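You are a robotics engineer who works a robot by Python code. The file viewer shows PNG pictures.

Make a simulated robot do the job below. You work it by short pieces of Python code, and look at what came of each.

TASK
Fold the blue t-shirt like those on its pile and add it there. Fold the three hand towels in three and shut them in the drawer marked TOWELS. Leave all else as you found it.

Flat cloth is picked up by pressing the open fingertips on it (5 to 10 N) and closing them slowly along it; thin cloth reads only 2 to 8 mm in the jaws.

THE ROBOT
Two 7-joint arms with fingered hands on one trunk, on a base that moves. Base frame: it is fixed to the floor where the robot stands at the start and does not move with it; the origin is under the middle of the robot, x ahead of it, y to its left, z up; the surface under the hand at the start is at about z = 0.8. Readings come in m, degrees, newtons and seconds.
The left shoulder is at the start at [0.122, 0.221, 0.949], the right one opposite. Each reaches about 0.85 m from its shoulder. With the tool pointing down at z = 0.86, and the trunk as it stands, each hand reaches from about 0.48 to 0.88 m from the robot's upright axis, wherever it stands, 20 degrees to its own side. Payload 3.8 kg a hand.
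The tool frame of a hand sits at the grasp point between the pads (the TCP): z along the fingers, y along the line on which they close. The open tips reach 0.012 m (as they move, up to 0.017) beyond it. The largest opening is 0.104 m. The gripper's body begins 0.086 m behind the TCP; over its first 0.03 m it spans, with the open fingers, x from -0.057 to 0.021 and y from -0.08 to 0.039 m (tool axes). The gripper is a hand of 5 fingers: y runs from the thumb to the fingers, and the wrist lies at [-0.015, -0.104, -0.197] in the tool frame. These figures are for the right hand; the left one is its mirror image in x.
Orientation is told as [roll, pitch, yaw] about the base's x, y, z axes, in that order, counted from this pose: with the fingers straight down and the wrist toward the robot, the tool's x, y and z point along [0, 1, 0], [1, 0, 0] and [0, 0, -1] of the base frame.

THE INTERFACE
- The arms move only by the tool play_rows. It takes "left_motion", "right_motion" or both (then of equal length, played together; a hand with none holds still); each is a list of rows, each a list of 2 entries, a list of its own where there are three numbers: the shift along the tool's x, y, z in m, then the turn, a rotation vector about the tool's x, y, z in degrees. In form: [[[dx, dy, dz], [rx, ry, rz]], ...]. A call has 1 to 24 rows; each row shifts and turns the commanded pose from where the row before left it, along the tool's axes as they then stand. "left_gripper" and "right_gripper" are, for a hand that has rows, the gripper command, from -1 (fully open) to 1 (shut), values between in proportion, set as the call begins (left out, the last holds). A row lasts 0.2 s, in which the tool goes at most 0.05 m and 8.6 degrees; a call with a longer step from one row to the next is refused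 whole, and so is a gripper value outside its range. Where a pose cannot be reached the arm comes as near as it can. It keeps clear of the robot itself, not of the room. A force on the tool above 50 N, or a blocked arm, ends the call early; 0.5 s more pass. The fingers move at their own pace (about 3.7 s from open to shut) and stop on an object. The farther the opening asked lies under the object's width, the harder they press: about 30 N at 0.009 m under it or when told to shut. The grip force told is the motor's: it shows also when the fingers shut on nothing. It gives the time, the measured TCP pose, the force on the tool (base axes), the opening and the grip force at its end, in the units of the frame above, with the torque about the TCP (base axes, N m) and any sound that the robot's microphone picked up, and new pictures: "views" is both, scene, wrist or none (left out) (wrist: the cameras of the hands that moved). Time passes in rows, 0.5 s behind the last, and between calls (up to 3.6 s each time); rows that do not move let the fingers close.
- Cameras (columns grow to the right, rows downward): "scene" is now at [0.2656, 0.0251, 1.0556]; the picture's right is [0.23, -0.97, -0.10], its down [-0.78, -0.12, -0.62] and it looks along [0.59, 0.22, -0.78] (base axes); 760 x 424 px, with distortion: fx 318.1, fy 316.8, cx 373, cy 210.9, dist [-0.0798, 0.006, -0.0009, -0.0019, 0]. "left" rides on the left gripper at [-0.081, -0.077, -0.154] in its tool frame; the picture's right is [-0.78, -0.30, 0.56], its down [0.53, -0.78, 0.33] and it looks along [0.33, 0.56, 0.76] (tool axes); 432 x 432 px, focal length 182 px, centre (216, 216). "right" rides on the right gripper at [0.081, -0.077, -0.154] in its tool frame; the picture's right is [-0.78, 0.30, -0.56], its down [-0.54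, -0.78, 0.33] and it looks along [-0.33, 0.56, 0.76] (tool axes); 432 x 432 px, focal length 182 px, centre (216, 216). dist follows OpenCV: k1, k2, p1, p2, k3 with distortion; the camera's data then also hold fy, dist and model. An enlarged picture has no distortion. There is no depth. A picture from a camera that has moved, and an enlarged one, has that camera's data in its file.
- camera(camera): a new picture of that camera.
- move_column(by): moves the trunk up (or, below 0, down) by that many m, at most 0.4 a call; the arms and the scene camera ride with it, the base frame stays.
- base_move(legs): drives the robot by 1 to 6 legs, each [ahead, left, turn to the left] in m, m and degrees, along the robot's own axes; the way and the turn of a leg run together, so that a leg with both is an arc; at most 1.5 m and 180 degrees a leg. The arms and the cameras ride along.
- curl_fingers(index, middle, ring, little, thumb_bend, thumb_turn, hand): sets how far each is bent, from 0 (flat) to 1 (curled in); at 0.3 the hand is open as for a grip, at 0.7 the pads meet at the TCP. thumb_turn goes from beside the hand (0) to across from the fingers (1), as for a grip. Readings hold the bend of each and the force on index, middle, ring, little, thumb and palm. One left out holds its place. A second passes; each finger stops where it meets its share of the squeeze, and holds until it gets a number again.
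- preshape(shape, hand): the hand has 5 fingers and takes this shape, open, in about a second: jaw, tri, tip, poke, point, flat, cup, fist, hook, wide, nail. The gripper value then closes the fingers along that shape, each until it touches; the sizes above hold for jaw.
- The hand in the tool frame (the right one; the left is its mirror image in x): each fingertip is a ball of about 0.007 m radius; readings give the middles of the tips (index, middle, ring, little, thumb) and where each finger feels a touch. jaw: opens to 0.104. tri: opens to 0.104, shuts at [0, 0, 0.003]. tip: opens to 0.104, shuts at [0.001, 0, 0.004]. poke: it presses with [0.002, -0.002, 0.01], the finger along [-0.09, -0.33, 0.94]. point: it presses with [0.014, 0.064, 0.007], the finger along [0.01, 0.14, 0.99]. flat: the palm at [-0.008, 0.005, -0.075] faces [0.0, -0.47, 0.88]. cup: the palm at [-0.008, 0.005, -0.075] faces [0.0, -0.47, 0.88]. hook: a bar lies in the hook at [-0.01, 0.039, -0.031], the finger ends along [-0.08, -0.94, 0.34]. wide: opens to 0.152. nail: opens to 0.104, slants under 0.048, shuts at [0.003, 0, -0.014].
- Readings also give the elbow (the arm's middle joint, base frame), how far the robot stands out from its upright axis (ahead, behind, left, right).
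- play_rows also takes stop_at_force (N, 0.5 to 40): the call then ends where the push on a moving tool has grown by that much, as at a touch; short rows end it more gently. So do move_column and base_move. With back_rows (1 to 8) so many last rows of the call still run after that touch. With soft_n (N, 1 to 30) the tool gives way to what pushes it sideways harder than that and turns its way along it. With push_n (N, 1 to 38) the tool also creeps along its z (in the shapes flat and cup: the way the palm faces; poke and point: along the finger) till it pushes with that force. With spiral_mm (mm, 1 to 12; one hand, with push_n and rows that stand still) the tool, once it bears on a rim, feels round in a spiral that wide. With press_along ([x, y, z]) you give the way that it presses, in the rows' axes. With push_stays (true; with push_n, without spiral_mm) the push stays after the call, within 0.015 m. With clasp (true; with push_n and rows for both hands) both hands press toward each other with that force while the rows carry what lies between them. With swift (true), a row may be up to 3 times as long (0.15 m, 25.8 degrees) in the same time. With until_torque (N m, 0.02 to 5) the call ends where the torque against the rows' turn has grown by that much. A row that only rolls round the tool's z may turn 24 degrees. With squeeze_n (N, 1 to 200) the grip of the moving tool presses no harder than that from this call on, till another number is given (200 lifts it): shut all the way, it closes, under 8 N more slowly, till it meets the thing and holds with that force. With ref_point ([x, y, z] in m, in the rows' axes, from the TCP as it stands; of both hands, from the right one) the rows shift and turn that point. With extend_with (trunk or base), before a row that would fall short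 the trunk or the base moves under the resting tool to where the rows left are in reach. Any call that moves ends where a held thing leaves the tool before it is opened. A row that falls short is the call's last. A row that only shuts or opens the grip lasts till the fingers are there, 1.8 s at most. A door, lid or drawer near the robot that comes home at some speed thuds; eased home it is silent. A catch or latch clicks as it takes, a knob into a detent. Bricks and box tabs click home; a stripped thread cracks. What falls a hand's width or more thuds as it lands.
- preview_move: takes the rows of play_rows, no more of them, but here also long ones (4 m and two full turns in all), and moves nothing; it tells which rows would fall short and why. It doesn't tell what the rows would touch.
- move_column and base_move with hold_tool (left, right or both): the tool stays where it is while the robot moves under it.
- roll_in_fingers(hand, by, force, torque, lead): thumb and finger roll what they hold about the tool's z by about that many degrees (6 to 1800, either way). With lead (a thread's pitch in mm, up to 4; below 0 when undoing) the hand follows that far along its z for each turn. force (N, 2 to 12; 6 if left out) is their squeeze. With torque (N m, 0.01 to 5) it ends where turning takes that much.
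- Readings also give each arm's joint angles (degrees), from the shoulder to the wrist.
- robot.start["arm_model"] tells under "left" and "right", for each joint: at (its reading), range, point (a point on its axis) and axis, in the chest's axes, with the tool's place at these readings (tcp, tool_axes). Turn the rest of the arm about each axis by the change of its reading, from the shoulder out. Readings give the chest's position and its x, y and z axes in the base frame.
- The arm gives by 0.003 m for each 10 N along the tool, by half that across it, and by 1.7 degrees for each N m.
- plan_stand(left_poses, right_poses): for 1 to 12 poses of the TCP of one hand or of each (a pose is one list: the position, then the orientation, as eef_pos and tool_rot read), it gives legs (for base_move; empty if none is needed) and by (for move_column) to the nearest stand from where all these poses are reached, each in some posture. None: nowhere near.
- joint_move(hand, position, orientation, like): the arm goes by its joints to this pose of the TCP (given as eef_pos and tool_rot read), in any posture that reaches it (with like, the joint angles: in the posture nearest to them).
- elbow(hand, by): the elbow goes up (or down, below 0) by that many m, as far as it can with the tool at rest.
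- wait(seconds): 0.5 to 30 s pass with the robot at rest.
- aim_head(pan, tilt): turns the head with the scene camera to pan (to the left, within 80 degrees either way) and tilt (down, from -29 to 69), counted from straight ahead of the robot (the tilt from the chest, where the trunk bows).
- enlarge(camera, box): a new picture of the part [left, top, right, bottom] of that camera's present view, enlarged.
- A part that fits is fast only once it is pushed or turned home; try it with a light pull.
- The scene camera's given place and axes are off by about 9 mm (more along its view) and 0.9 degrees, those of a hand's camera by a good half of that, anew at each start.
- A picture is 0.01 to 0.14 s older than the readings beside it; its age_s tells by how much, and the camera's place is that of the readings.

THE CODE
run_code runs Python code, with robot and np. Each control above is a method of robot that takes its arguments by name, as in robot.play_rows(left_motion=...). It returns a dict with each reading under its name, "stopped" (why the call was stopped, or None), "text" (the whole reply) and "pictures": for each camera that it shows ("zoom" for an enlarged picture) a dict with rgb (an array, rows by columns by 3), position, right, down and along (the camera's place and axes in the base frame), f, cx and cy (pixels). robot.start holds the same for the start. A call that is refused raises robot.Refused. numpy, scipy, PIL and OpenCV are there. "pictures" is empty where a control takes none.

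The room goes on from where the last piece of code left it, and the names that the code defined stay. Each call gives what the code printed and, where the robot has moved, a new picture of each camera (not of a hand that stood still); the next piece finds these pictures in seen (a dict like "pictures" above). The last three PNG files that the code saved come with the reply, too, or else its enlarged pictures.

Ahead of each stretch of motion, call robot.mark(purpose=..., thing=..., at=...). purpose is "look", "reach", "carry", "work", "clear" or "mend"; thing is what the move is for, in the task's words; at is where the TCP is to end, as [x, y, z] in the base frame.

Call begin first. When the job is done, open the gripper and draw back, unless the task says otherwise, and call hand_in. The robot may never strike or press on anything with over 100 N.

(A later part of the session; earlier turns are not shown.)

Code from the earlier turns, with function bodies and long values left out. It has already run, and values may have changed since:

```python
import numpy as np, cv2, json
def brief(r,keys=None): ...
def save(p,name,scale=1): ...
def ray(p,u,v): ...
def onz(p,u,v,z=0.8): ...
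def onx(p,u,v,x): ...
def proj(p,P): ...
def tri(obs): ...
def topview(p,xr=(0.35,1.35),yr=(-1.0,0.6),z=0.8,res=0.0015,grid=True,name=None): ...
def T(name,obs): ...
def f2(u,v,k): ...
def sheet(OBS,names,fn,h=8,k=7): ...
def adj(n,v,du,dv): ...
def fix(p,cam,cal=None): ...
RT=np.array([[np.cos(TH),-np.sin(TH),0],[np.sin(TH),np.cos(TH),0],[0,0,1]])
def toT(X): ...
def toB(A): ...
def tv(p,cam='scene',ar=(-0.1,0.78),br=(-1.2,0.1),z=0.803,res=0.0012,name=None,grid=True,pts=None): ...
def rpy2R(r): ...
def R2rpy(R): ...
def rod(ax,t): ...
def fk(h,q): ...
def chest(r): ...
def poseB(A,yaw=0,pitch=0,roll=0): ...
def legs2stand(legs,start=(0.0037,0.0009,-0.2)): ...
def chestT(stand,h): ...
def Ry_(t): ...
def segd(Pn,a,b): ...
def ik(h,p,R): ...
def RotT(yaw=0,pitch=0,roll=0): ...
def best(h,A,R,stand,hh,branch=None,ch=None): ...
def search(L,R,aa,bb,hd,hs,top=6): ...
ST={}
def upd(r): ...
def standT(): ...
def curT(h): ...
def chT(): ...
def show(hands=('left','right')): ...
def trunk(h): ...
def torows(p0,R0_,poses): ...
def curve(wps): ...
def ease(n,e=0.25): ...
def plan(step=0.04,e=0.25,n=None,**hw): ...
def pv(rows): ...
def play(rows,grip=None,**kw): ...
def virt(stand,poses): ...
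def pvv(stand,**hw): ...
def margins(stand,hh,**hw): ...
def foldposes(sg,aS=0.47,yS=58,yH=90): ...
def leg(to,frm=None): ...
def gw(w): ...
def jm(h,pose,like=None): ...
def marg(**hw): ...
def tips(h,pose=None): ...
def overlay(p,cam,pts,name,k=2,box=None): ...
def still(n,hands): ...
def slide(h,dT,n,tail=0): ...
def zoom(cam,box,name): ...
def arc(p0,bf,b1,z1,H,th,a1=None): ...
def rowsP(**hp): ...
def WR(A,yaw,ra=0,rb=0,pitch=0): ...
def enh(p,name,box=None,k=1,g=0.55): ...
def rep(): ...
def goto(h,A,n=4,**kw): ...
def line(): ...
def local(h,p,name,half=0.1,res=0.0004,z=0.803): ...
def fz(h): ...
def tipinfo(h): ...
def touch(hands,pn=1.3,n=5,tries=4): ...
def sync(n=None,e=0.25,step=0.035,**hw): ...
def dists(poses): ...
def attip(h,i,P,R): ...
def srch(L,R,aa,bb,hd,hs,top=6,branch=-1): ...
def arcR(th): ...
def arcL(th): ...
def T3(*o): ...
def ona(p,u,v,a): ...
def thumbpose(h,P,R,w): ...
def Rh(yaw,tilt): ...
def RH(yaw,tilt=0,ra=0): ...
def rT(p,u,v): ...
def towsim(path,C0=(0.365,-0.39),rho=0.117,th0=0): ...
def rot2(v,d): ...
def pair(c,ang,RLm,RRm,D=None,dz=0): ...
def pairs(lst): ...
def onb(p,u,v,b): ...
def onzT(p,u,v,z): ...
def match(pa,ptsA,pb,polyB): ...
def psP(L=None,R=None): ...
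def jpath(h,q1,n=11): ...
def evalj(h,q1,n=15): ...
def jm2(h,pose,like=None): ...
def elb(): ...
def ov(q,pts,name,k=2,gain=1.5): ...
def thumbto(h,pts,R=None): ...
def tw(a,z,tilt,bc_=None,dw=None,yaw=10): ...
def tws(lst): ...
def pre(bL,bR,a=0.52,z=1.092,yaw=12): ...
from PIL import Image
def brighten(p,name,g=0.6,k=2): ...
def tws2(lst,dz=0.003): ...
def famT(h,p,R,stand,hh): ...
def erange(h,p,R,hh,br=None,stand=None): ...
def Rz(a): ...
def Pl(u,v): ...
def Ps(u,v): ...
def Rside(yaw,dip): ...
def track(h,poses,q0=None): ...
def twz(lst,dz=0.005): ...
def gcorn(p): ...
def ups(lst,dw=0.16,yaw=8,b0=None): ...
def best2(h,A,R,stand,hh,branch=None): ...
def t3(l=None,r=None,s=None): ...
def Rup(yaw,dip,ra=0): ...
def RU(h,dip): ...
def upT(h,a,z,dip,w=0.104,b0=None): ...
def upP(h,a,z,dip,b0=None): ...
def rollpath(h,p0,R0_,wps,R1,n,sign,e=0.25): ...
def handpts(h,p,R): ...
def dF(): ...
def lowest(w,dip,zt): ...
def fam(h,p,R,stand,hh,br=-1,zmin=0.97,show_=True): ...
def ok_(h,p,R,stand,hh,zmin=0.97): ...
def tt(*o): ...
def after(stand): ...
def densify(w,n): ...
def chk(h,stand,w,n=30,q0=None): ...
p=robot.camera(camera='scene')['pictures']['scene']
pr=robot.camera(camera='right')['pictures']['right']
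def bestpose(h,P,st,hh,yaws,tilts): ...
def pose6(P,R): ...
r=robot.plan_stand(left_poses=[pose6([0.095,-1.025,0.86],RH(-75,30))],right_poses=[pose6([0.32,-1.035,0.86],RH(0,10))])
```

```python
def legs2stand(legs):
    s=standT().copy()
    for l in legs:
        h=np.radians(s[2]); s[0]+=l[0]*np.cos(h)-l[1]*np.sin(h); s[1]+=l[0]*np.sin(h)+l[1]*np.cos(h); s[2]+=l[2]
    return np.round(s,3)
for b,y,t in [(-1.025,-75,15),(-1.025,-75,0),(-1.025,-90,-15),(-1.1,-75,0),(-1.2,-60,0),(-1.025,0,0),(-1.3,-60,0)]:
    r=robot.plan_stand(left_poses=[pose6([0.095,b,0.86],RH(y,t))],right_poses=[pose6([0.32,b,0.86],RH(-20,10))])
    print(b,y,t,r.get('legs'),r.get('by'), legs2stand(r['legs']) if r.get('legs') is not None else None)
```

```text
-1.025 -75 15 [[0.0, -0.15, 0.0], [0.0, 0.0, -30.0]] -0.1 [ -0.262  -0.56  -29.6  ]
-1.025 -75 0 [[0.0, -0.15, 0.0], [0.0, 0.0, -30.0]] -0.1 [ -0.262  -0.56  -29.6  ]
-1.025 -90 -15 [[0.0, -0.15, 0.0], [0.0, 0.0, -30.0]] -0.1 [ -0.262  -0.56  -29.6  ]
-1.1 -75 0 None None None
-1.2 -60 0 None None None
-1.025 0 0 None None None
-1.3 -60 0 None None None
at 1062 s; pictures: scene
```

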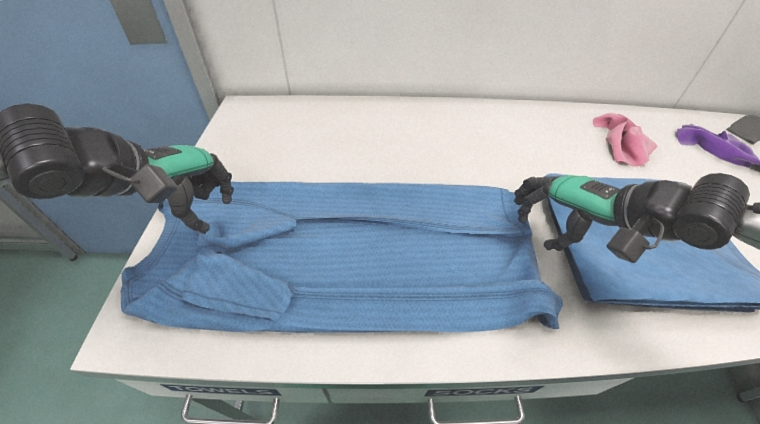

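```python
for S in [(-0.275,-0.55,-30),(-0.275,-0.55,-35),(-0.275,-0.53,-35)]:
    print(S)
    for nm,h,P,y,t in [('hem L','left',[0.325,-0.675,0.813],-55,0),('hem R','right',[0.085,-0.68,0.813],40,0),
        ('end L','left',[0.32,-1.03,0.86],-60,30),('end L','left',[0.32,-1.03,0.86],-60,40),('end R','right',[0.08,-1.025,0.86],40,15),
        ('sh L','left',[0.33,-0.39,0.813],-70,0),('sh R','right',[0.10,-0.40,0.813],70,0),('sh R','right',[0.10,-0.40,0.813],90,0),
        ('mid L','left',[0.33,-0.72,0.95],-70,10),('mid R','right',[0.10,-0.72,0.95],70,0),
        ('fin L','left',[0.32,-1.02,0.88],-65,25),('fin R','right',[0.09,-1.01,0.88],70,20)]:
        print('  ',nm,y,t,ok_(h,P,RH(y,t),S,0.13))
for b,y,t in [(-1.03,-60,30),(-1.03,-60,15),(-1.03,-60,0),(-1.08,-60,30),(-1.12,-60,40)]:
    r=robot.plan_stand(left_poses=[pose6([0.32,b,0.86],RH(y,t))],right_poses=[pose6([0.08,b,0.86],RH(40,15))])
    print(b,y,t,r.get('legs'),r.get('by'), legs2stand(r['legs']) if r.get('legs') is not None else None)
```

```text
(-0.275, -0.55, -30)
   hem L -55 0 (45, 0.45, [55, 49, -48, 99, 55, -63, 14], [0.13, -0.29, 0.97])
   hem R 40 0 (24, 0.36, [116, 25, -122, 120, 65, -29, 39], [-0.15, -0.99, 1.17])
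   end L -60 30 (22, 0.6, [87, -1, -89, 40, 40, -18, 43], [0.11, -0.56, 1.04])
   end L -60 40 (25, 0.59, [84, 2, -90, 46, -8, -15, 90], [0.12, -0.54, 1.02])
   end R 40 15 (51, 0.48, [56, 60, -44, 89, 113, -63, -60], [-0.34, -1.05, 1.01])
   sh L -70 0 (44, 0.45, [-7, 63, 23, 100, 90, -69, -44], [0.01, -0.15, 0.98])
   sh R 70 0 (7, 0.5, [78, -16, -91, 84, 68, -56, -1], [-0.06, -0.8, 1.0])
   sh R 90 0 (3, 0.53, [79, -20, -89, 74, 87, -59, -32], [-0.06, -0.78, 1.01])
   mid L -70 10 (47, 0.46, [66, 45, -40, 97, 70, -68, -4], [0.15, -0.32, 1.0])
   mid R 70 0 (37, 0.42, [118, 34, -103, 107, 125, -52, -38], [-0.19, -1.01, 1.18])
   fin L -65 25 (22, 0.6, [85, -1, -73, 40, 59, -27, 8], [0.11, -0.56, 1.04])
   fin R 70 20 (28, 0.56, [81, 48, -70, 63, 133, -87, -90], [-0.26, -1.05, 1.05])
(-0.275, -0.55, -35)
   hem L -55 0 (40, 0.43, [47, 55, -39, 104, 55, -63, 15], [0.13, -0.29, 0.98])
   hem R 40 0 (28, 0.38, [111, 22, -116, 116, 70, -31, 31], [-0.17, -0.99, 1.15])
   end L -60 30 (33, 0.58, [87, 10, -89, 52, 30, -22, 55], [0.14, -0.55, 1.04])
   end L -60 40 (35, 0.57, [83, 12, -90, 56, -8, -20, 91], [0.15, -0.53, 1.02])
   end R 40 15 (51, 0.5, [65, 53, -53, 84, 112, -64, -61], [-0.34, -1.04, 1.01])
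   sh L -70 0 (42, 0.44, [-19, 57, 38, 102, 89, -72, -46], [0.0, -0.16, 0.97])
   sh R 70 0 (2, 0.51, [75, -21, -90, 80, 68, -58, -6], [-0.08, -0.79, 0.99])
   sh R 90 0 (-3, 0.55, [78, -26, -90, 69, 89, -60, -36], [-0.08, -0.77, 1.01])
   mid L -70 10 (42, 0.44, [57, 49, -29, 102, 68, -70, -3], [0.15, -0.32, 0.99])
   mid R 70 0 (42, 0.44, [109, 27, -92, 102, 118, -59, -37], [-0.19, -1.01, 1.14])
   fin L -65 25 (34, 0.58, [92, 11, -92, 52, 59, -23, 30], [0.15, -0.54, 1.06])
   fin R 70 20 (27, 0.58, [87, 39, -78, 55, 136, -88, -93], [-0.25, -1.03, 1.05])
(-0.275, -0.53, -35)
   hem L -55 0 (42, 0.44, [51, 53, -43, 102, 53, -63, 17], [0.14, -0.28, 0.97])
   hem R 40 0 (28, 0.38, [112, 24, -118, 116, 73, -30, 25], [-0.19, -0.98, 1.15])
   end L -60 30 (26, 0.6, [82, 3, -78, 43, 33, -22, 40], [0.12, -0.55, 1.02])
   end L -60 40 (30, 0.59, [84, 7, -90, 48, -8, -17, 91], [0.13, -0.54, 1.02])
   end R 40 15 (49, 0.52, [67, 52, -54, 79, 114, -66, -64], [-0.34, -1.02, 1.01])
   sh L -70 0 (40, 0.43, [-19, 60, 35, 104, 90, -69, -42], [0.01, -0.14, 0.98])
   sh R 70 0 (5, 0.5, [75, -18, -89, 83, 69, -59, -7], [-0.09, -0.79, 0.99])
   sh R 90 0 (1, 0.54, [79, -22, -90, 72, 89, -61, -36], [-0.08, -0.77, 1.01])
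   mid L -70 10 (45, 0.45, [60, 46, -32, 99, 66, -70, -2], [0.16, -0.32, 0.99])
   mid R 70 0 (43, 0.44, [109, 29, -93, 101, 120, -60, -40], [-0.2, -0.99, 1.15])
   fin L -65 25 (26, 0.6, [83, 4, -69, 43, 53, -29, 12], [0.13, -0.55, 1.03])
   fin R 70 20 (24, 0.59, [90, 37, -83, 48, 140, -90, -97], [-0.24, -1.01, 1.06])
-1.03 -60 30 [[0.0, -0.15, 0.0], [0.0, 0.0, -30.0]] -0.1 [ -0.262  -0.56  -29.6  ]
-1.03 -60 15 [[0.0, -0.15, 0.0], [0.0, 0.0, -30.0]] -0.1 [ -0.262  -0.56  -29.6  ]
-1.03 -60 0 [[-0.075, -0.15, 0.0], [0.0, 0.0, -60.0]] -0.1 [ -0.337  -0.561 -59.6  ]
-1.08 -60 30 [[0.0, -0.15, 0.0], [0.0, 0.0, -30.0]] -0.1 [ -0.262  -0.56  -29.6  ]
-1.12 -60 40 None None None
at 1062 s; pictures: scene
```

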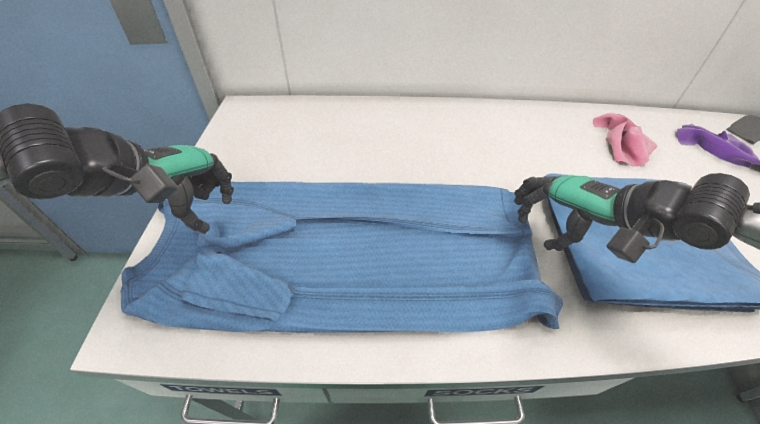

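```python
robot.mark(purpose='look',thing='room beside the base',at=[float(v) for v in toB(curT('right')[0])])
r=upd(robot.aim_head(pan=-80,tilt=69)); p=r['pictures']['scene']; brighten(p,'s.png',0.7,2)
tv(p,name='tv.png',br=(-1.4,-0.1),ar=(-0.9,0.2),res=0.0015,z=0.15)
```

```text
at 1064 s; pictures: scene, s.png, tv.png
```

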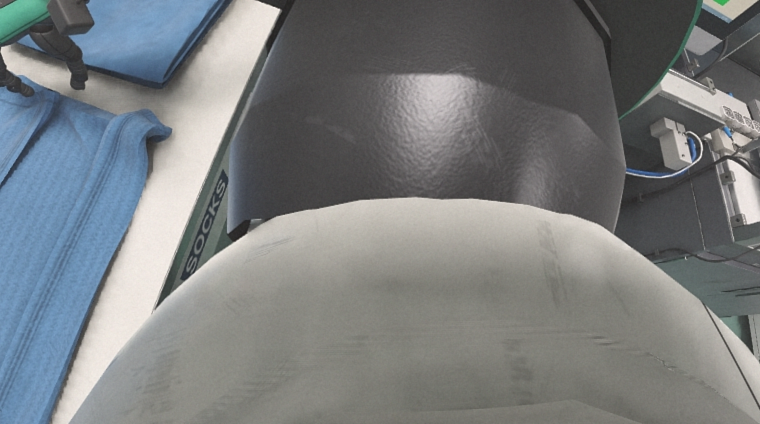

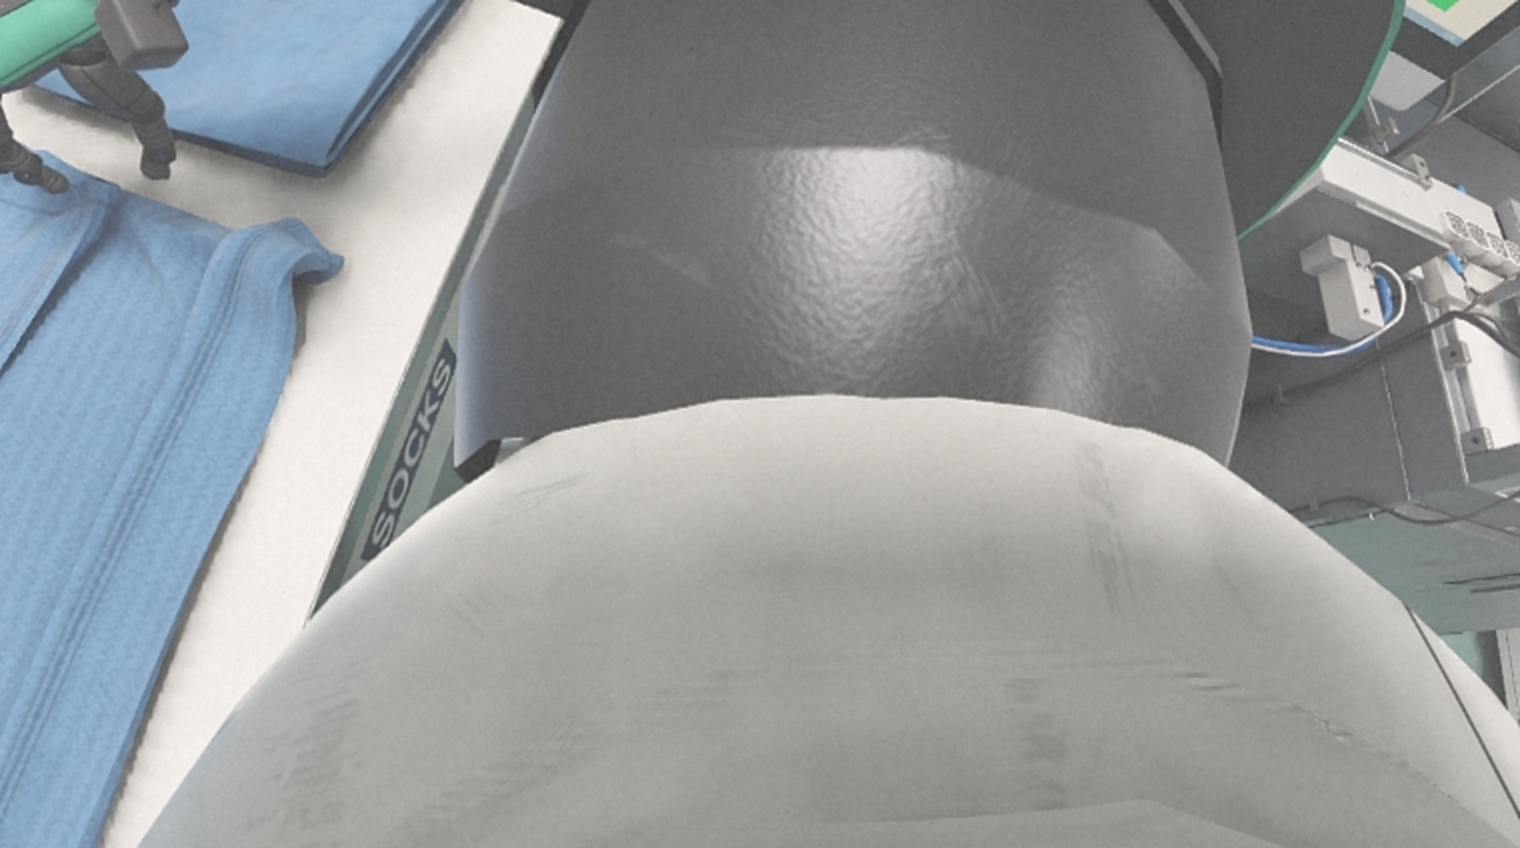

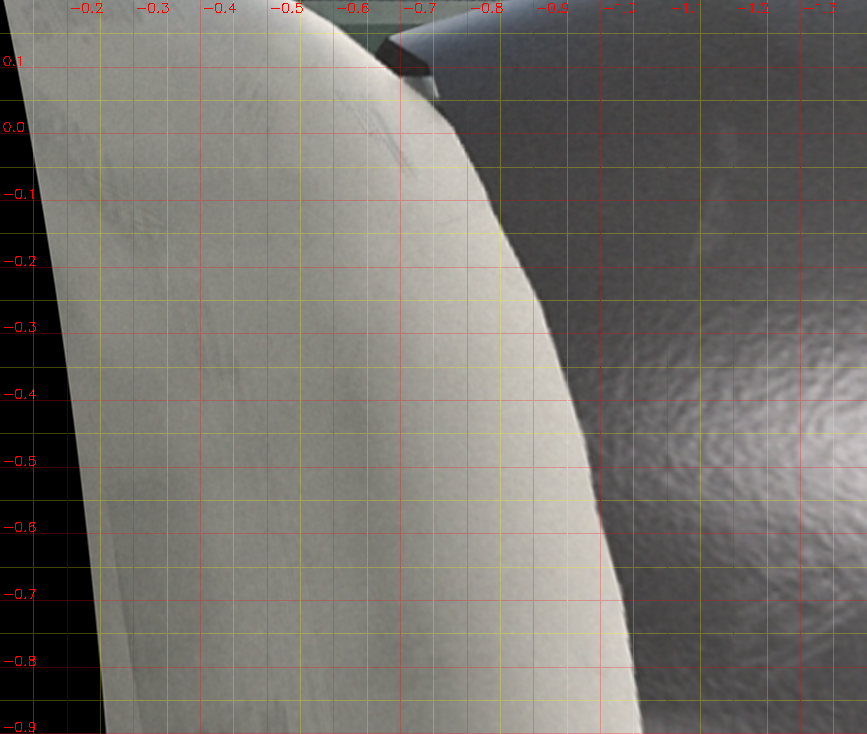

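```python
pics={}
def scan(nm,v,d=0):
    if isinstance(v,dict):
        if 'rgb' in v and 'position' in v: pics[nm]=v
        elif d<3:
            for k,x in list(v.items()): scan(f'{nm}[{k}]',x,d+1)
    elif isinstance(v,(list,tuple)) and d<2 and len(v)<20:
        for i,x in enumerate(v): scan(f'{nm}[{i}]',x,d+1)
for k,v in list(globals().items()):
    if not k.startswith('_') and k not in('pics',): scan(k,v)
scan('start',robot.start)
P=toB(np.array([[-0.3,-0.85,0.7],[-0.3,-0.85,0.2]]))
good=[]
for k,v in pics.items():
    d=(P-np.array(v['position'])); z=d@np.array(v['along']); u=v['cx']+v['f']*(d@np.array(v['right']))/z; w_=v['cy']+v['f']*(d@np.array(v['down']))/z
    H_,W_2=v['rgb'].shape[:2]; ins=(z>0)&(u>0)&(u<W_2)&(w_>0)&(w_<H_)
    if ins.any(): good.append(k); print(k,np.round(toT(v['position']),2),np.round(RT.T@np.array(v['along']),2),round(v['f']),np.round(u),np.round(w_))
print(len(pics))
```

```text
seen[scene] [-0.18 -0.47  1.21] [-0.11 -0.36 -0.93] 318 [419. 373.] [130. 213.]
p [-0.18 -0.47  1.21] [-0.11 -0.36 -0.93] 318 [419. 373.] [130. 213.]
PICS[start][right] [-0.06 -0.44  1.08] [ 0.5  -0.43 -0.76] 182 [260. 167.] [477. 383.]
PICS[h1][scene] [-0.16 -0.22  1.08] [ 0.62 -0.53 -0.59] 318 [732. 559.] [378. 479.]
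PICS[h2][scene] [-0.35 -0.2   1.48] [ 0.57 -0.58 -0.58] 318 [529. 489.] [342. 422.]
PICS[h2all][scene] [-0.35 -0.2   1.48] [ 0.57 -0.58 -0.58] 318 [529. 489.] [342. 422.]
PICS[h2all][right] [-0.06 -0.44  1.43] [ 0.49 -0.43 -0.76] 182 [182. 144.] [399. 360.]
PICS[h4][scene] [-0.38 -0.19  1.44] [ 0.23 -0.41 -0.89] 318 [457. 430.] [144. 219.]
r[pictures][scene] [-0.18 -0.47  1.21] [-0.11 -0.36 -0.93] 318 [419. 373.] [130. 213.]
h1 [-0.16 -0.22  1.08] [ 0.62 -0.53 -0.59] 318 [732. 559.] [378. 479.]
h2 [-0.35 -0.2   1.48] [ 0.57 -0.58 -0.58] 318 [529. 489.] [342. 422.]
R0 [-0.06 -0.44  1.08] [ 0.5  -0.43 -0.76] 182 [260. 167.] [477. 383.]
VIEWS[h1][1] [-0.16 -0.22  1.08] [ 0.62 -0.53 -0.59] 318 [732. 559.] [378. 479.]
VIEWS[h2][1] [-0.35 -0.2   1.48] [ 0.57 -0.58 -0.58] 318 [529. 489.] [342. 422.]
VIEWS[R2][1] [-0.06 -0.44  1.43] [ 0.49 -0.43 -0.76] 182 [182. 144.] [399. 360.]
VIEWS[R0][1] [-0.06 -0.44  1.08] [ 0.5  -0.43 -0.76] 182 [260. 167.] [477. 383.]
R2f [-0.06 -0.44  1.43] [ 0.49 -0.43 -0.76] 182 [181. 142.] [397. 358.]
h1f [-0.16 -0.21  1.08] [ 0.61 -0.54 -0.58] 318 [723. 554.] [375. 476.]
h2f [-0.35 -0.19  1.49] [ 0.56 -0.59 -0.58] 318 [524. 484.] [341. 421.]
h4 [-0.38 -0.19  1.44] [ 0.23 -0.41 -0.89] 318 [457. 430.] [144. 219.]
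h4f [-0.38 -0.18  1.45] [ 0.21 -0.41 -0.88] 318 [455. 427.] [146. 219.]
ob[0][0] [-0.16 -0.21  1.08] [ 0.61 -0.54 -0.58] 318 [723. 554.] [375. 476.]
ob[1][0] [-0.35 -0.19  1.49] [ 0.56 -0.59 -0.58] 318 [524. 484.] [341. 421.]
ob[2][0] [-0.06 -0.44  1.43] [ 0.49 -0.43 -0.76] 182 [181. 142.] [397. 358.]
sl [-0.12 -0.02  1.06] [-0.01 -0.39 -0.92] 182 [ 52. 144.] [291. 240.]
sr [-0.13 -0.38  1.06] [ 0.01  0.39 -0.92] 182 [-205.   72.] [-433.   25.]
sc [-0.56 -0.19  1.23] [ 0.61 -0.02 -0.79] 318 [725. 582.] [277. 349.]
start[pictures][right] [-0.06 -0.44  1.08] [ 0.5  -0.43 -0.76] 182 [260. 167.] [477. 383.]
132
at 1064 s; pictures: none, as the robot has not moved
```

```python
brighten(pics['h4'],'a.png',0.7,2); brighten(pics['sc'],'b.png',0.7,2)
ims=[pics['PICS[h2all][right]']['rgb'],pics['sl']['rgb']]
im=np.concatenate(ims,1); im=(255*(im/255.)**0.7).astype(np.uint8); Image.fromarray(im).resize((1728,864),Image.LANCZOS).save('c.png')
```

```text
at 1064 s; pictures: a.png, b.png, c.png
```

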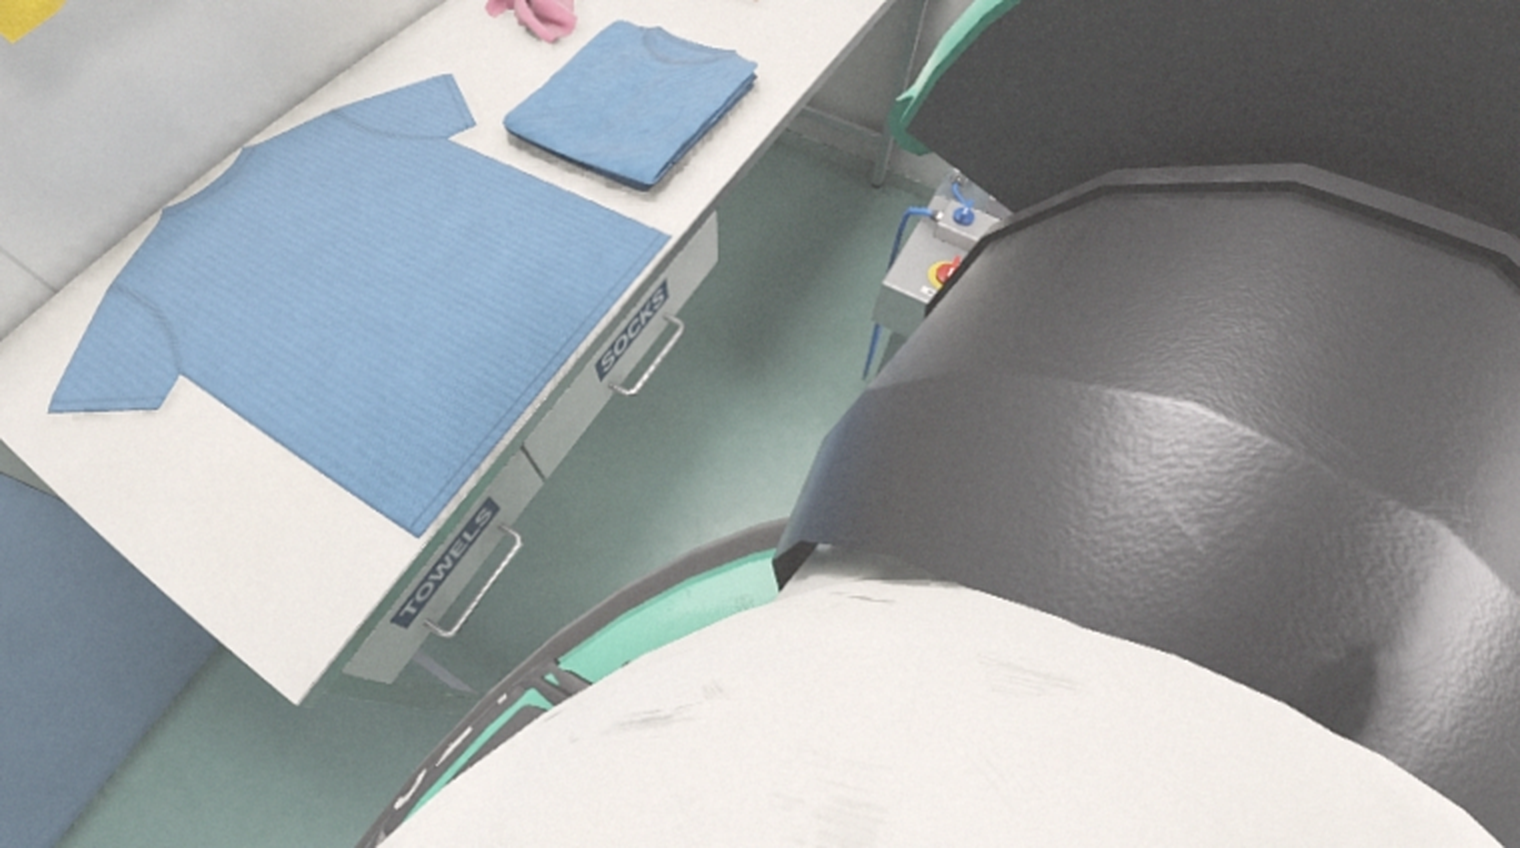

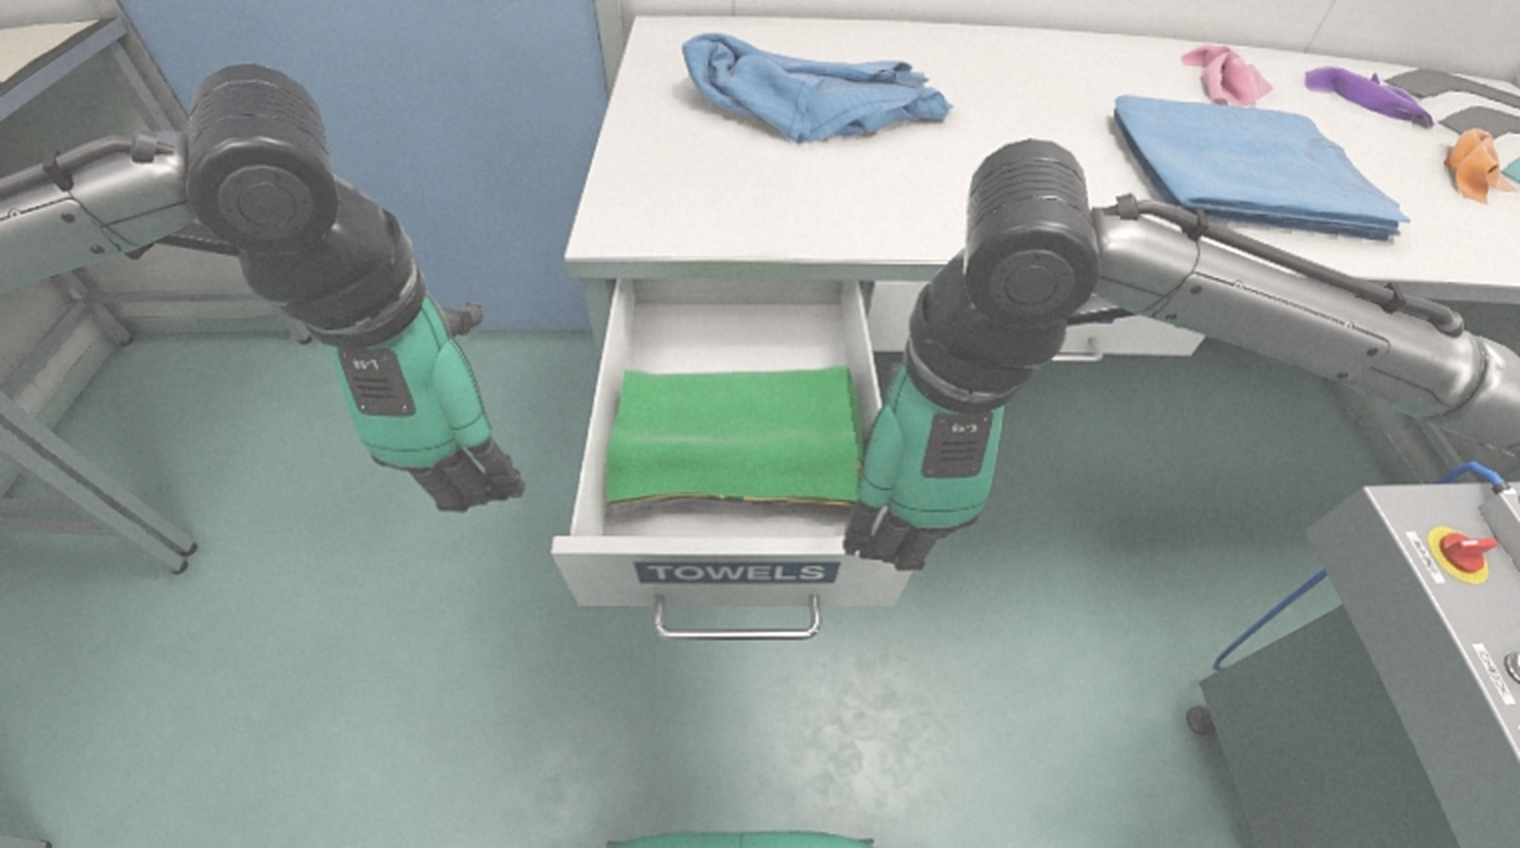

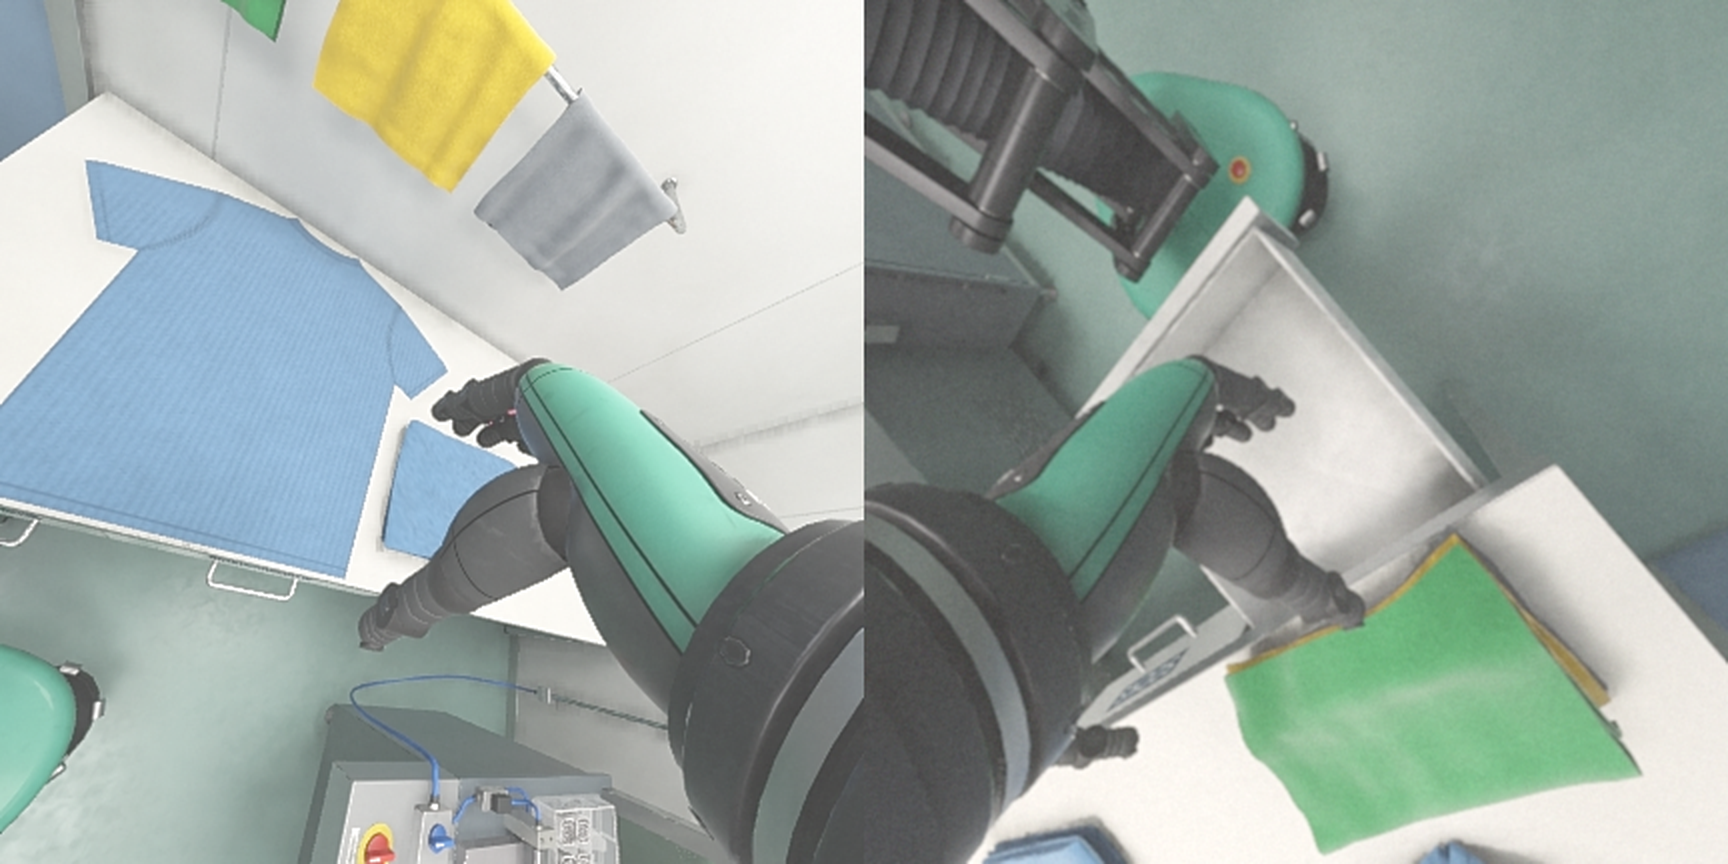

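```python
A=fix(pics['h4'],'scene'); B=fix(pics['sc'],'scene'); C=fix(pics['PICS[h2all][right]'],'right')
print('top corner',T3((A,441,142),(B,683,243.5),(C,176.5,391.5)))
print('low panel corner',T3((A,436.5,159),(B,653,267)))
print('switch',T3((A,476,134),(B,739,272.5),(C,190,423)))
print('cab bottom',T3((B,600,341.5),(C,166.5,353)))
print('valve',T3((A,482,107),(C,220,418)))
print('top far corner',onzT(C,305,388,0.75))
# base outline at the start stand (base frame)
def onzB(p,u,v,z):
    X=onzT(p,u,v,z); return np.round(toB(np.array(X)),3)
for nm,u,v,z in [('wheel out',52,354,0.08),('wheel front',36,332,0.1),('wheel back',31,386,0.1),('shell',37,360,0.2),('shell front',0,322,0.2),('shell mid',0,415,0.2)]:
    print(nm,onzB(C,u,v,z))
D=fix(pics['sl'],'left')
for nm,u,v,z in [('wheel out',232,86,0.08),('wheel back',216,62,0.1),('wheel front',222,114,0.1),('shell back-left',180,42,0.2),('shell back',140,36,0.2),('shell front-right',135,155,0.2),('link',176,82,0.6)]:
    print(nm,np.round(onzT(D,u,v,z),3))
```

```text
top corner (array([-0.2701, -0.7995,  0.7606]), [0.0065, 0.0085, 0.0022])
low panel corner (array([-0.2704, -0.8114,  0.6649]), [0.0048, 0.0048])
switch (array([-0.3444, -0.864 ,  0.7742]), [0.0037, 0.0126, 0.0096])
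cab bottom (array([-0.2866, -1.0189,  0.1309]), [0.0074, 0.0074])
valve (array([-0.3247, -0.9523,  0.7909]), [0.0011, 0.0011])
top far corner [-0.273 -1.475  0.75 ]
wheel out [ 0.149 -0.29   0.08 ]
wheel front [ 0.215 -0.174  0.1  ]
wheel back [ 0.035 -0.291  0.1  ]
shell [ 0.143 -0.249  0.2  ]
shell front [ 0.228 -0.044  0.2  ]
shell mid [-0.027 -0.252  0.2  ]
wheel out [-0.55   0.063  0.08 ]
wheel back [-0.674  0.077  0.1  ]
wheel front [-0.491 -0.054  0.1  ]
shell back-left [-0.8    0.014  0.2  ]
shell back [-0.982 -0.094  0.2  ]
shell front-right [-0.675 -0.524  0.2  ]
link [-0.435 -0.072  0.6  ]
at 1064 s; pictures: none, as the robot has not moved
```

```python
S=(-0.277,-0.58,-26)
for nm,h,P,y,t in [('pre R','right',[0.15,-0.72,0.90],42,0),('hem L','left',[0.325,-0.675,0.813],-55,0),('hem R','right',[0.085,-0.68,0.813],40,0),
        ('end L','left',[0.32,-1.03,0.86],-60,20),('end L','left',[0.32,-1.03,0.86],-60,30),('end R','right',[0.08,-1.025,0.86],40,15),
        ('fin L','left',[0.32,-1.02,0.88],-65,15),('fin R','right',[0.09,-1.01,0.88],70,20)]:
        print('  ',nm,y,t,ok_(h,P,RH(y,t),S,0.13))
preL=virt(S,[(np.array([0.34,-0.61,0.90]),RH(-52,0))])[0]; print(np.round(preL[0],3),np.round(R2rpy(preL[1]),1))
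wl=[((curT('left')[0]+preL[0])/2+[0,0,0.003],RH(-23,1)),preL]
wr=[(np.array([0.20,-0.672,0.88]),RH(30,7)),(np.array([0.16,-0.715,0.905]),RH(42,0))]
rows,poses=sync(left=wl,right=wr,step=0.03)
for h in poses: print(h,track(h,poses[h]))
print(len(rows['left']),pv(rows)['text'][:200])
```

```text
pre R 42 0 (34, 0.4, [121, 29, -113, 110, 95, -36, 12], [-0.14, -1.02, 1.19])
   hem L -55 0 (46, 0.45, [57, 48, -49, 98, 57, -62, 10], [0.11, -0.3, 0.97])
   hem R 40 0 (22, 0.35, [120, 23, -125, 122, 57, -29, 54], [-0.12, -1.0, 1.18])
   end L -60 20 (12, 0.61, [81, -11, -59, 31, 46, -33, 5], [0.08, -0.6, 1.03])
   end L -60 30 (22, 0.6, [87, -1, -89, 45, 40, -18, 42], [0.11, -0.56, 1.04])
   end R 40 15 (46, 0.45, [53, 70, -47, 98, 117, -55, -57], [-0.35, -1.09, 1.03])
   fin L -65 15 (7, 0.62, [83, -16, -38, 25, 42, -43, -13], [0.07, -0.61, 1.05])
   fin R 70 20 (32, 0.53, [71, 56, -59, 76, 130, -83, -84], [-0.27, -1.08, 1.03])
[ 0.303 -0.163  0.9  ] [  0.    0.  -25.6]
left {'margin': 18, 'q': [131, 65, -129, 108, 87, -41, 20], 'elbow_low': 1.14, 'dmax': 0.428}
right {'margin': 16, 'q': [33, 93, -32, 128, 81, -38, 9], 'elbow_low': 1.11, 'dmax': 0.338}
4 every row is in reach
left fingertips at the last pose, as now bent (base frame): [[0.747, 0.087, 0.896], [0.718, 0.105, 0.948], [0.72, 0.121, 0.955], [0.722, 0.132, 0.962], [0.693, 0.102, 0.897]]
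rig
at 1064 s; pictures: scene
```

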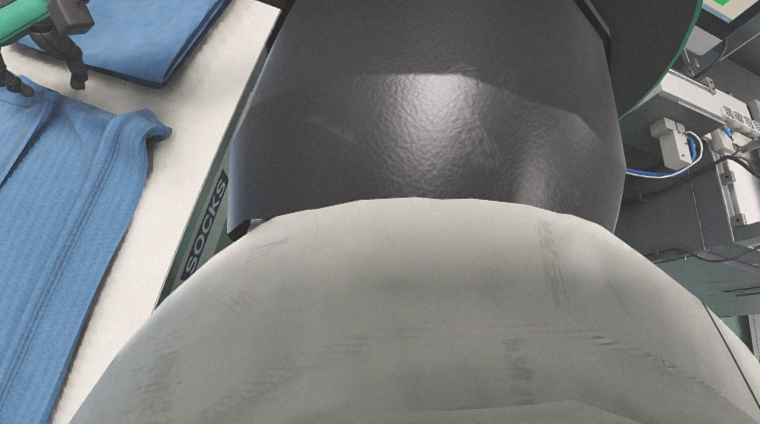

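```python
S=(-0.283,-0.585,-30)
robot.mark(purpose='reach',thing='blue t-shirt',at=[float(v) for v in toB([0.085,-0.68,0.813])])
upd(robot.aim_head(pan=5,tilt=40))
preL=virt(S,[(np.array([0.34,-0.61,0.90]),RH(-52,0))])[0]; print(np.round(preL[0],3),np.round(R2rpy(preL[1]),1))
wl=[((curT('left')[0]+preL[0])/2+[0,0,0.003],RH(-21,1)),preL]
rows,poses=sync(left=wl,right=wr,step=0.025)
r=play(rows); upd(robot.preshape(shape='tip',hand='right')); show()
mid=(-0.293,-0.465,0)
print(leg(mid),leg(S,mid))
```

```text
[ 0.287 -0.117  0.9  ] [  0.    0.  -21.6]
stopped: None | t 1068.4 | stand [-0.263 -0.41   0.4  ] trunk [-0.194, 0.263]
left: p [ 0.2878 -0.1161  0.8995] rpy [ -0.2  -0.2 -21.9] F [ 0.2 -0.7  0.6] w 0.0395 grip 0.0 ff [0.1, 0.1, 0.1, 0.0, 0.0, 0.1] elbow [-0.1   0.08  1.14] q [120, 73, -115, 107, 86, -46, 14]
right: p [ 0.1607 -0.7144  0.9053] rpy [ 0.1  0.  41.7] F [-0.4  0.8 -0.4] w 0.098 grip 0.0 ff [0.1, 0.1, 0.0, 0.0, 0.0, 0.1] elbow [-0.21 -0.92  1.13] q [77, 98, -70, 126, 102, -50, -18]
[-0.0305, -0.0545, -0.4] [0.0412, -0.1146, -30.0]
at 1068 s; pictures: scene, right, left
```

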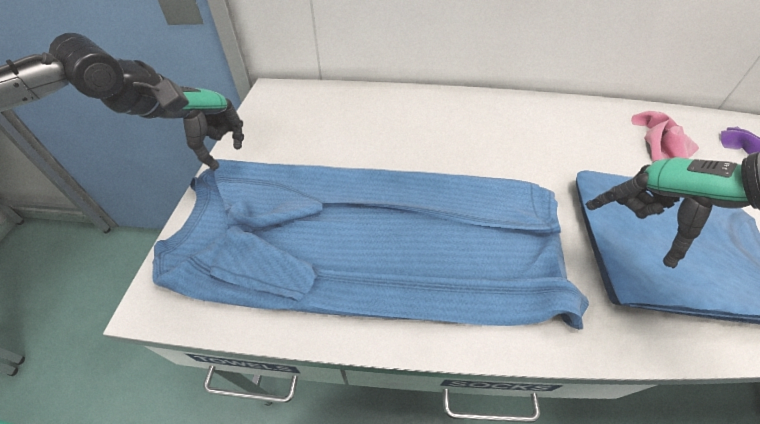

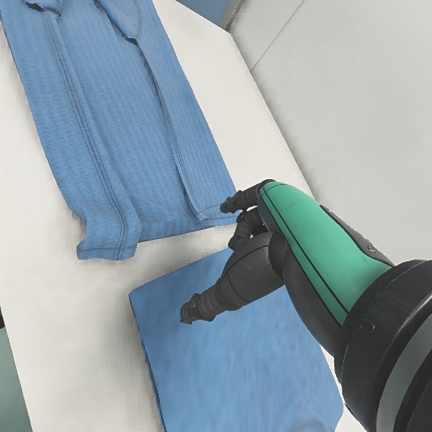

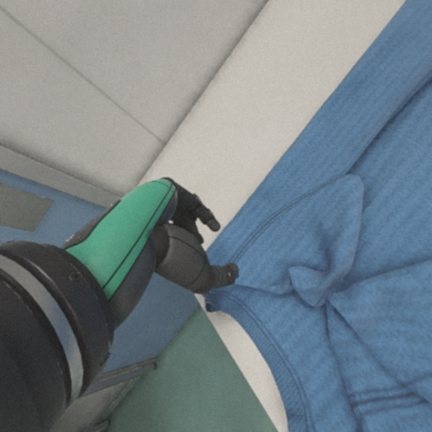

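```python
z1=zoom('scene',(150,150,350,310),'z1.png')
z2=zoom('left',(200,160,400,360),'z2.png')
z3=zoom('right',(60,130,260,330),'z3.png')
pS1=seen['scene']; pR1=seen['right']; pL1=seen['left']
```

```text
at 1068 s; pictures: z1.png, z2.png, z3.png
```

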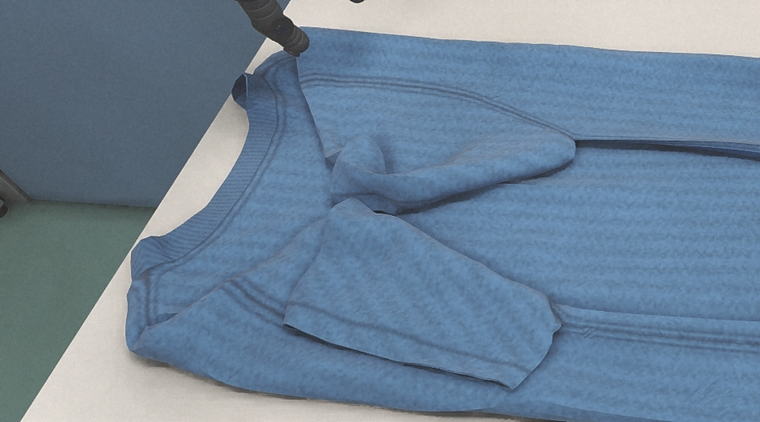

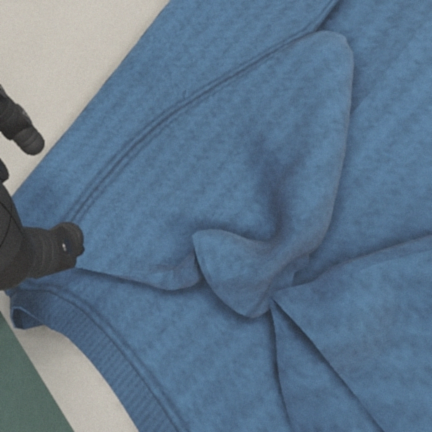

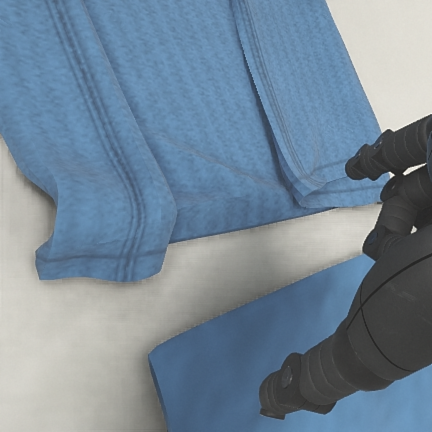

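```python
Z1=fix(z1,'scene'); Z2=fix(z2,'left')
print('knob top',T3((Z1,367,133),(Z2,197,234)))
print('knob near',T3((Z1,333,195),(Z2,255,316)))
print('near sleeve tip',T3((Z1,352,199),(Z2,275,295)))
print('far armpit',T3((Z1,575,140),(Z2,325,32)))
print('shoulder pt',T3((Z1,301,84),(Z2,80,265)))
print('sleeve edge bend',T3((Z1,330,165),(Z2,175,289)))
tv(pS1,name='tv.png',br=(-0.35,0.05),ar=(0.03,0.4),res=0.0005,z=0.82)
tv(pL1,cam='left',name='tvl.png',br=(-0.35,0.05),ar=(0.03,0.4),res=0.0005,z=0.82)
```

```text
knob top (array([ 0.2362, -0.138 ,  0.8314]), [0.0007, 0.0007])
knob near (array([ 0.196 , -0.1241,  0.8143]), [0.0003, 0.0003])
near sleeve tip (array([ 0.1952, -0.1376,  0.813 ]), [0.0006, 0.0006])
far armpit (array([ 0.2606, -0.2721,  0.8079]), [0.0013, 0.0013])
shoulder pt (array([ 0.2713, -0.0806,  0.8384]), [0.0006, 0.0006])
sleeve edge bend (array([ 0.2338, -0.1015,  0.7973]), [0.0001, 0.0001])
at 1068 s; pictures: tv.png, tvl.png
```

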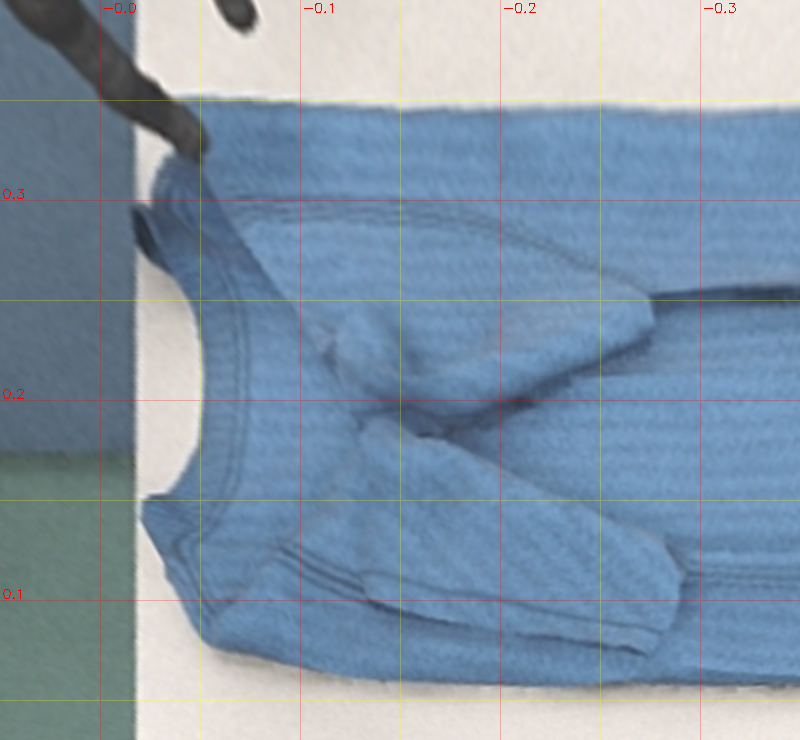

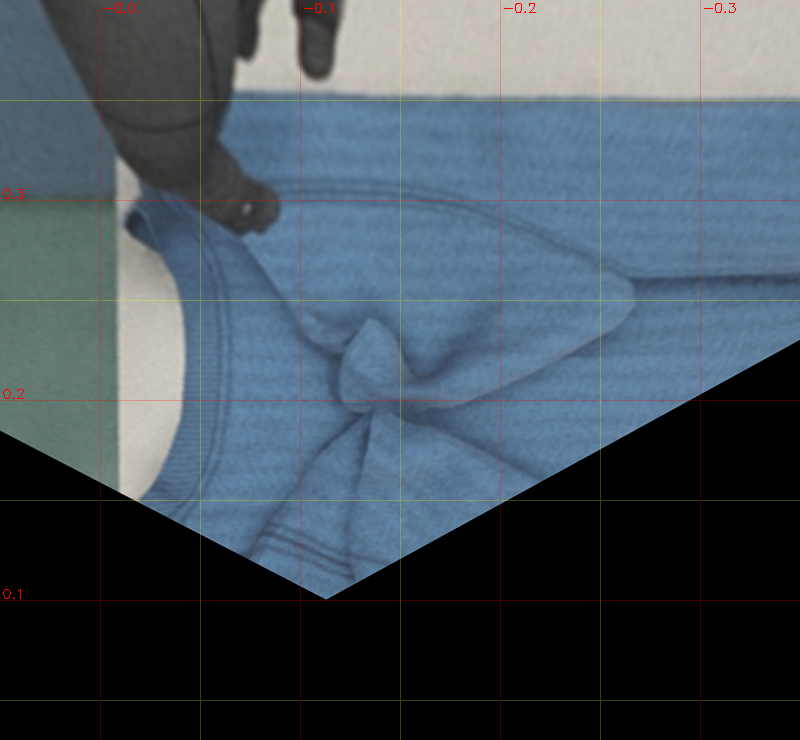

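```python
r=upd(robot.base_move(legs=[leg(mid),leg(S,mid)],hold_tool='right')); show()
p=r['pictures']['scene']; save(p,'s.png',2); print(ST['stands out'])
```

```text
stopped: None | t 1075.0 | stand [ -0.284  -0.581 -30.3  ] trunk [-0.193, 0.263]
left: p [ 0.3391 -0.6108  0.8991] rpy [ -0.2  -0.1 -52.3] F [ 0.1 -0.8  0.9] w 0.0395 grip 0.1 ff [0.0, 0.0, 0.1, 0.0, 0.0, 0.1] elbow [ 0.11 -0.24  1.14] q [120, 73, -115, 107, 86, -46, 14]
right: p [ 0.1598 -0.7154  0.9048] rpy [ 0.1  0.3 41.7] F [ 0.2  1.1 -0.4] w 0.0981 grip 0.0 ff [0.0, 0.1, 0.0, 0.1, 0.0, 0.1] elbow [-0.15 -1.02  1.06] q [90, 22, -80, 102, 77, -61, 7]
[0.6, 0.37, 0.56, 0.37]
at 1075 s; pictures: scene, left, s.png
```

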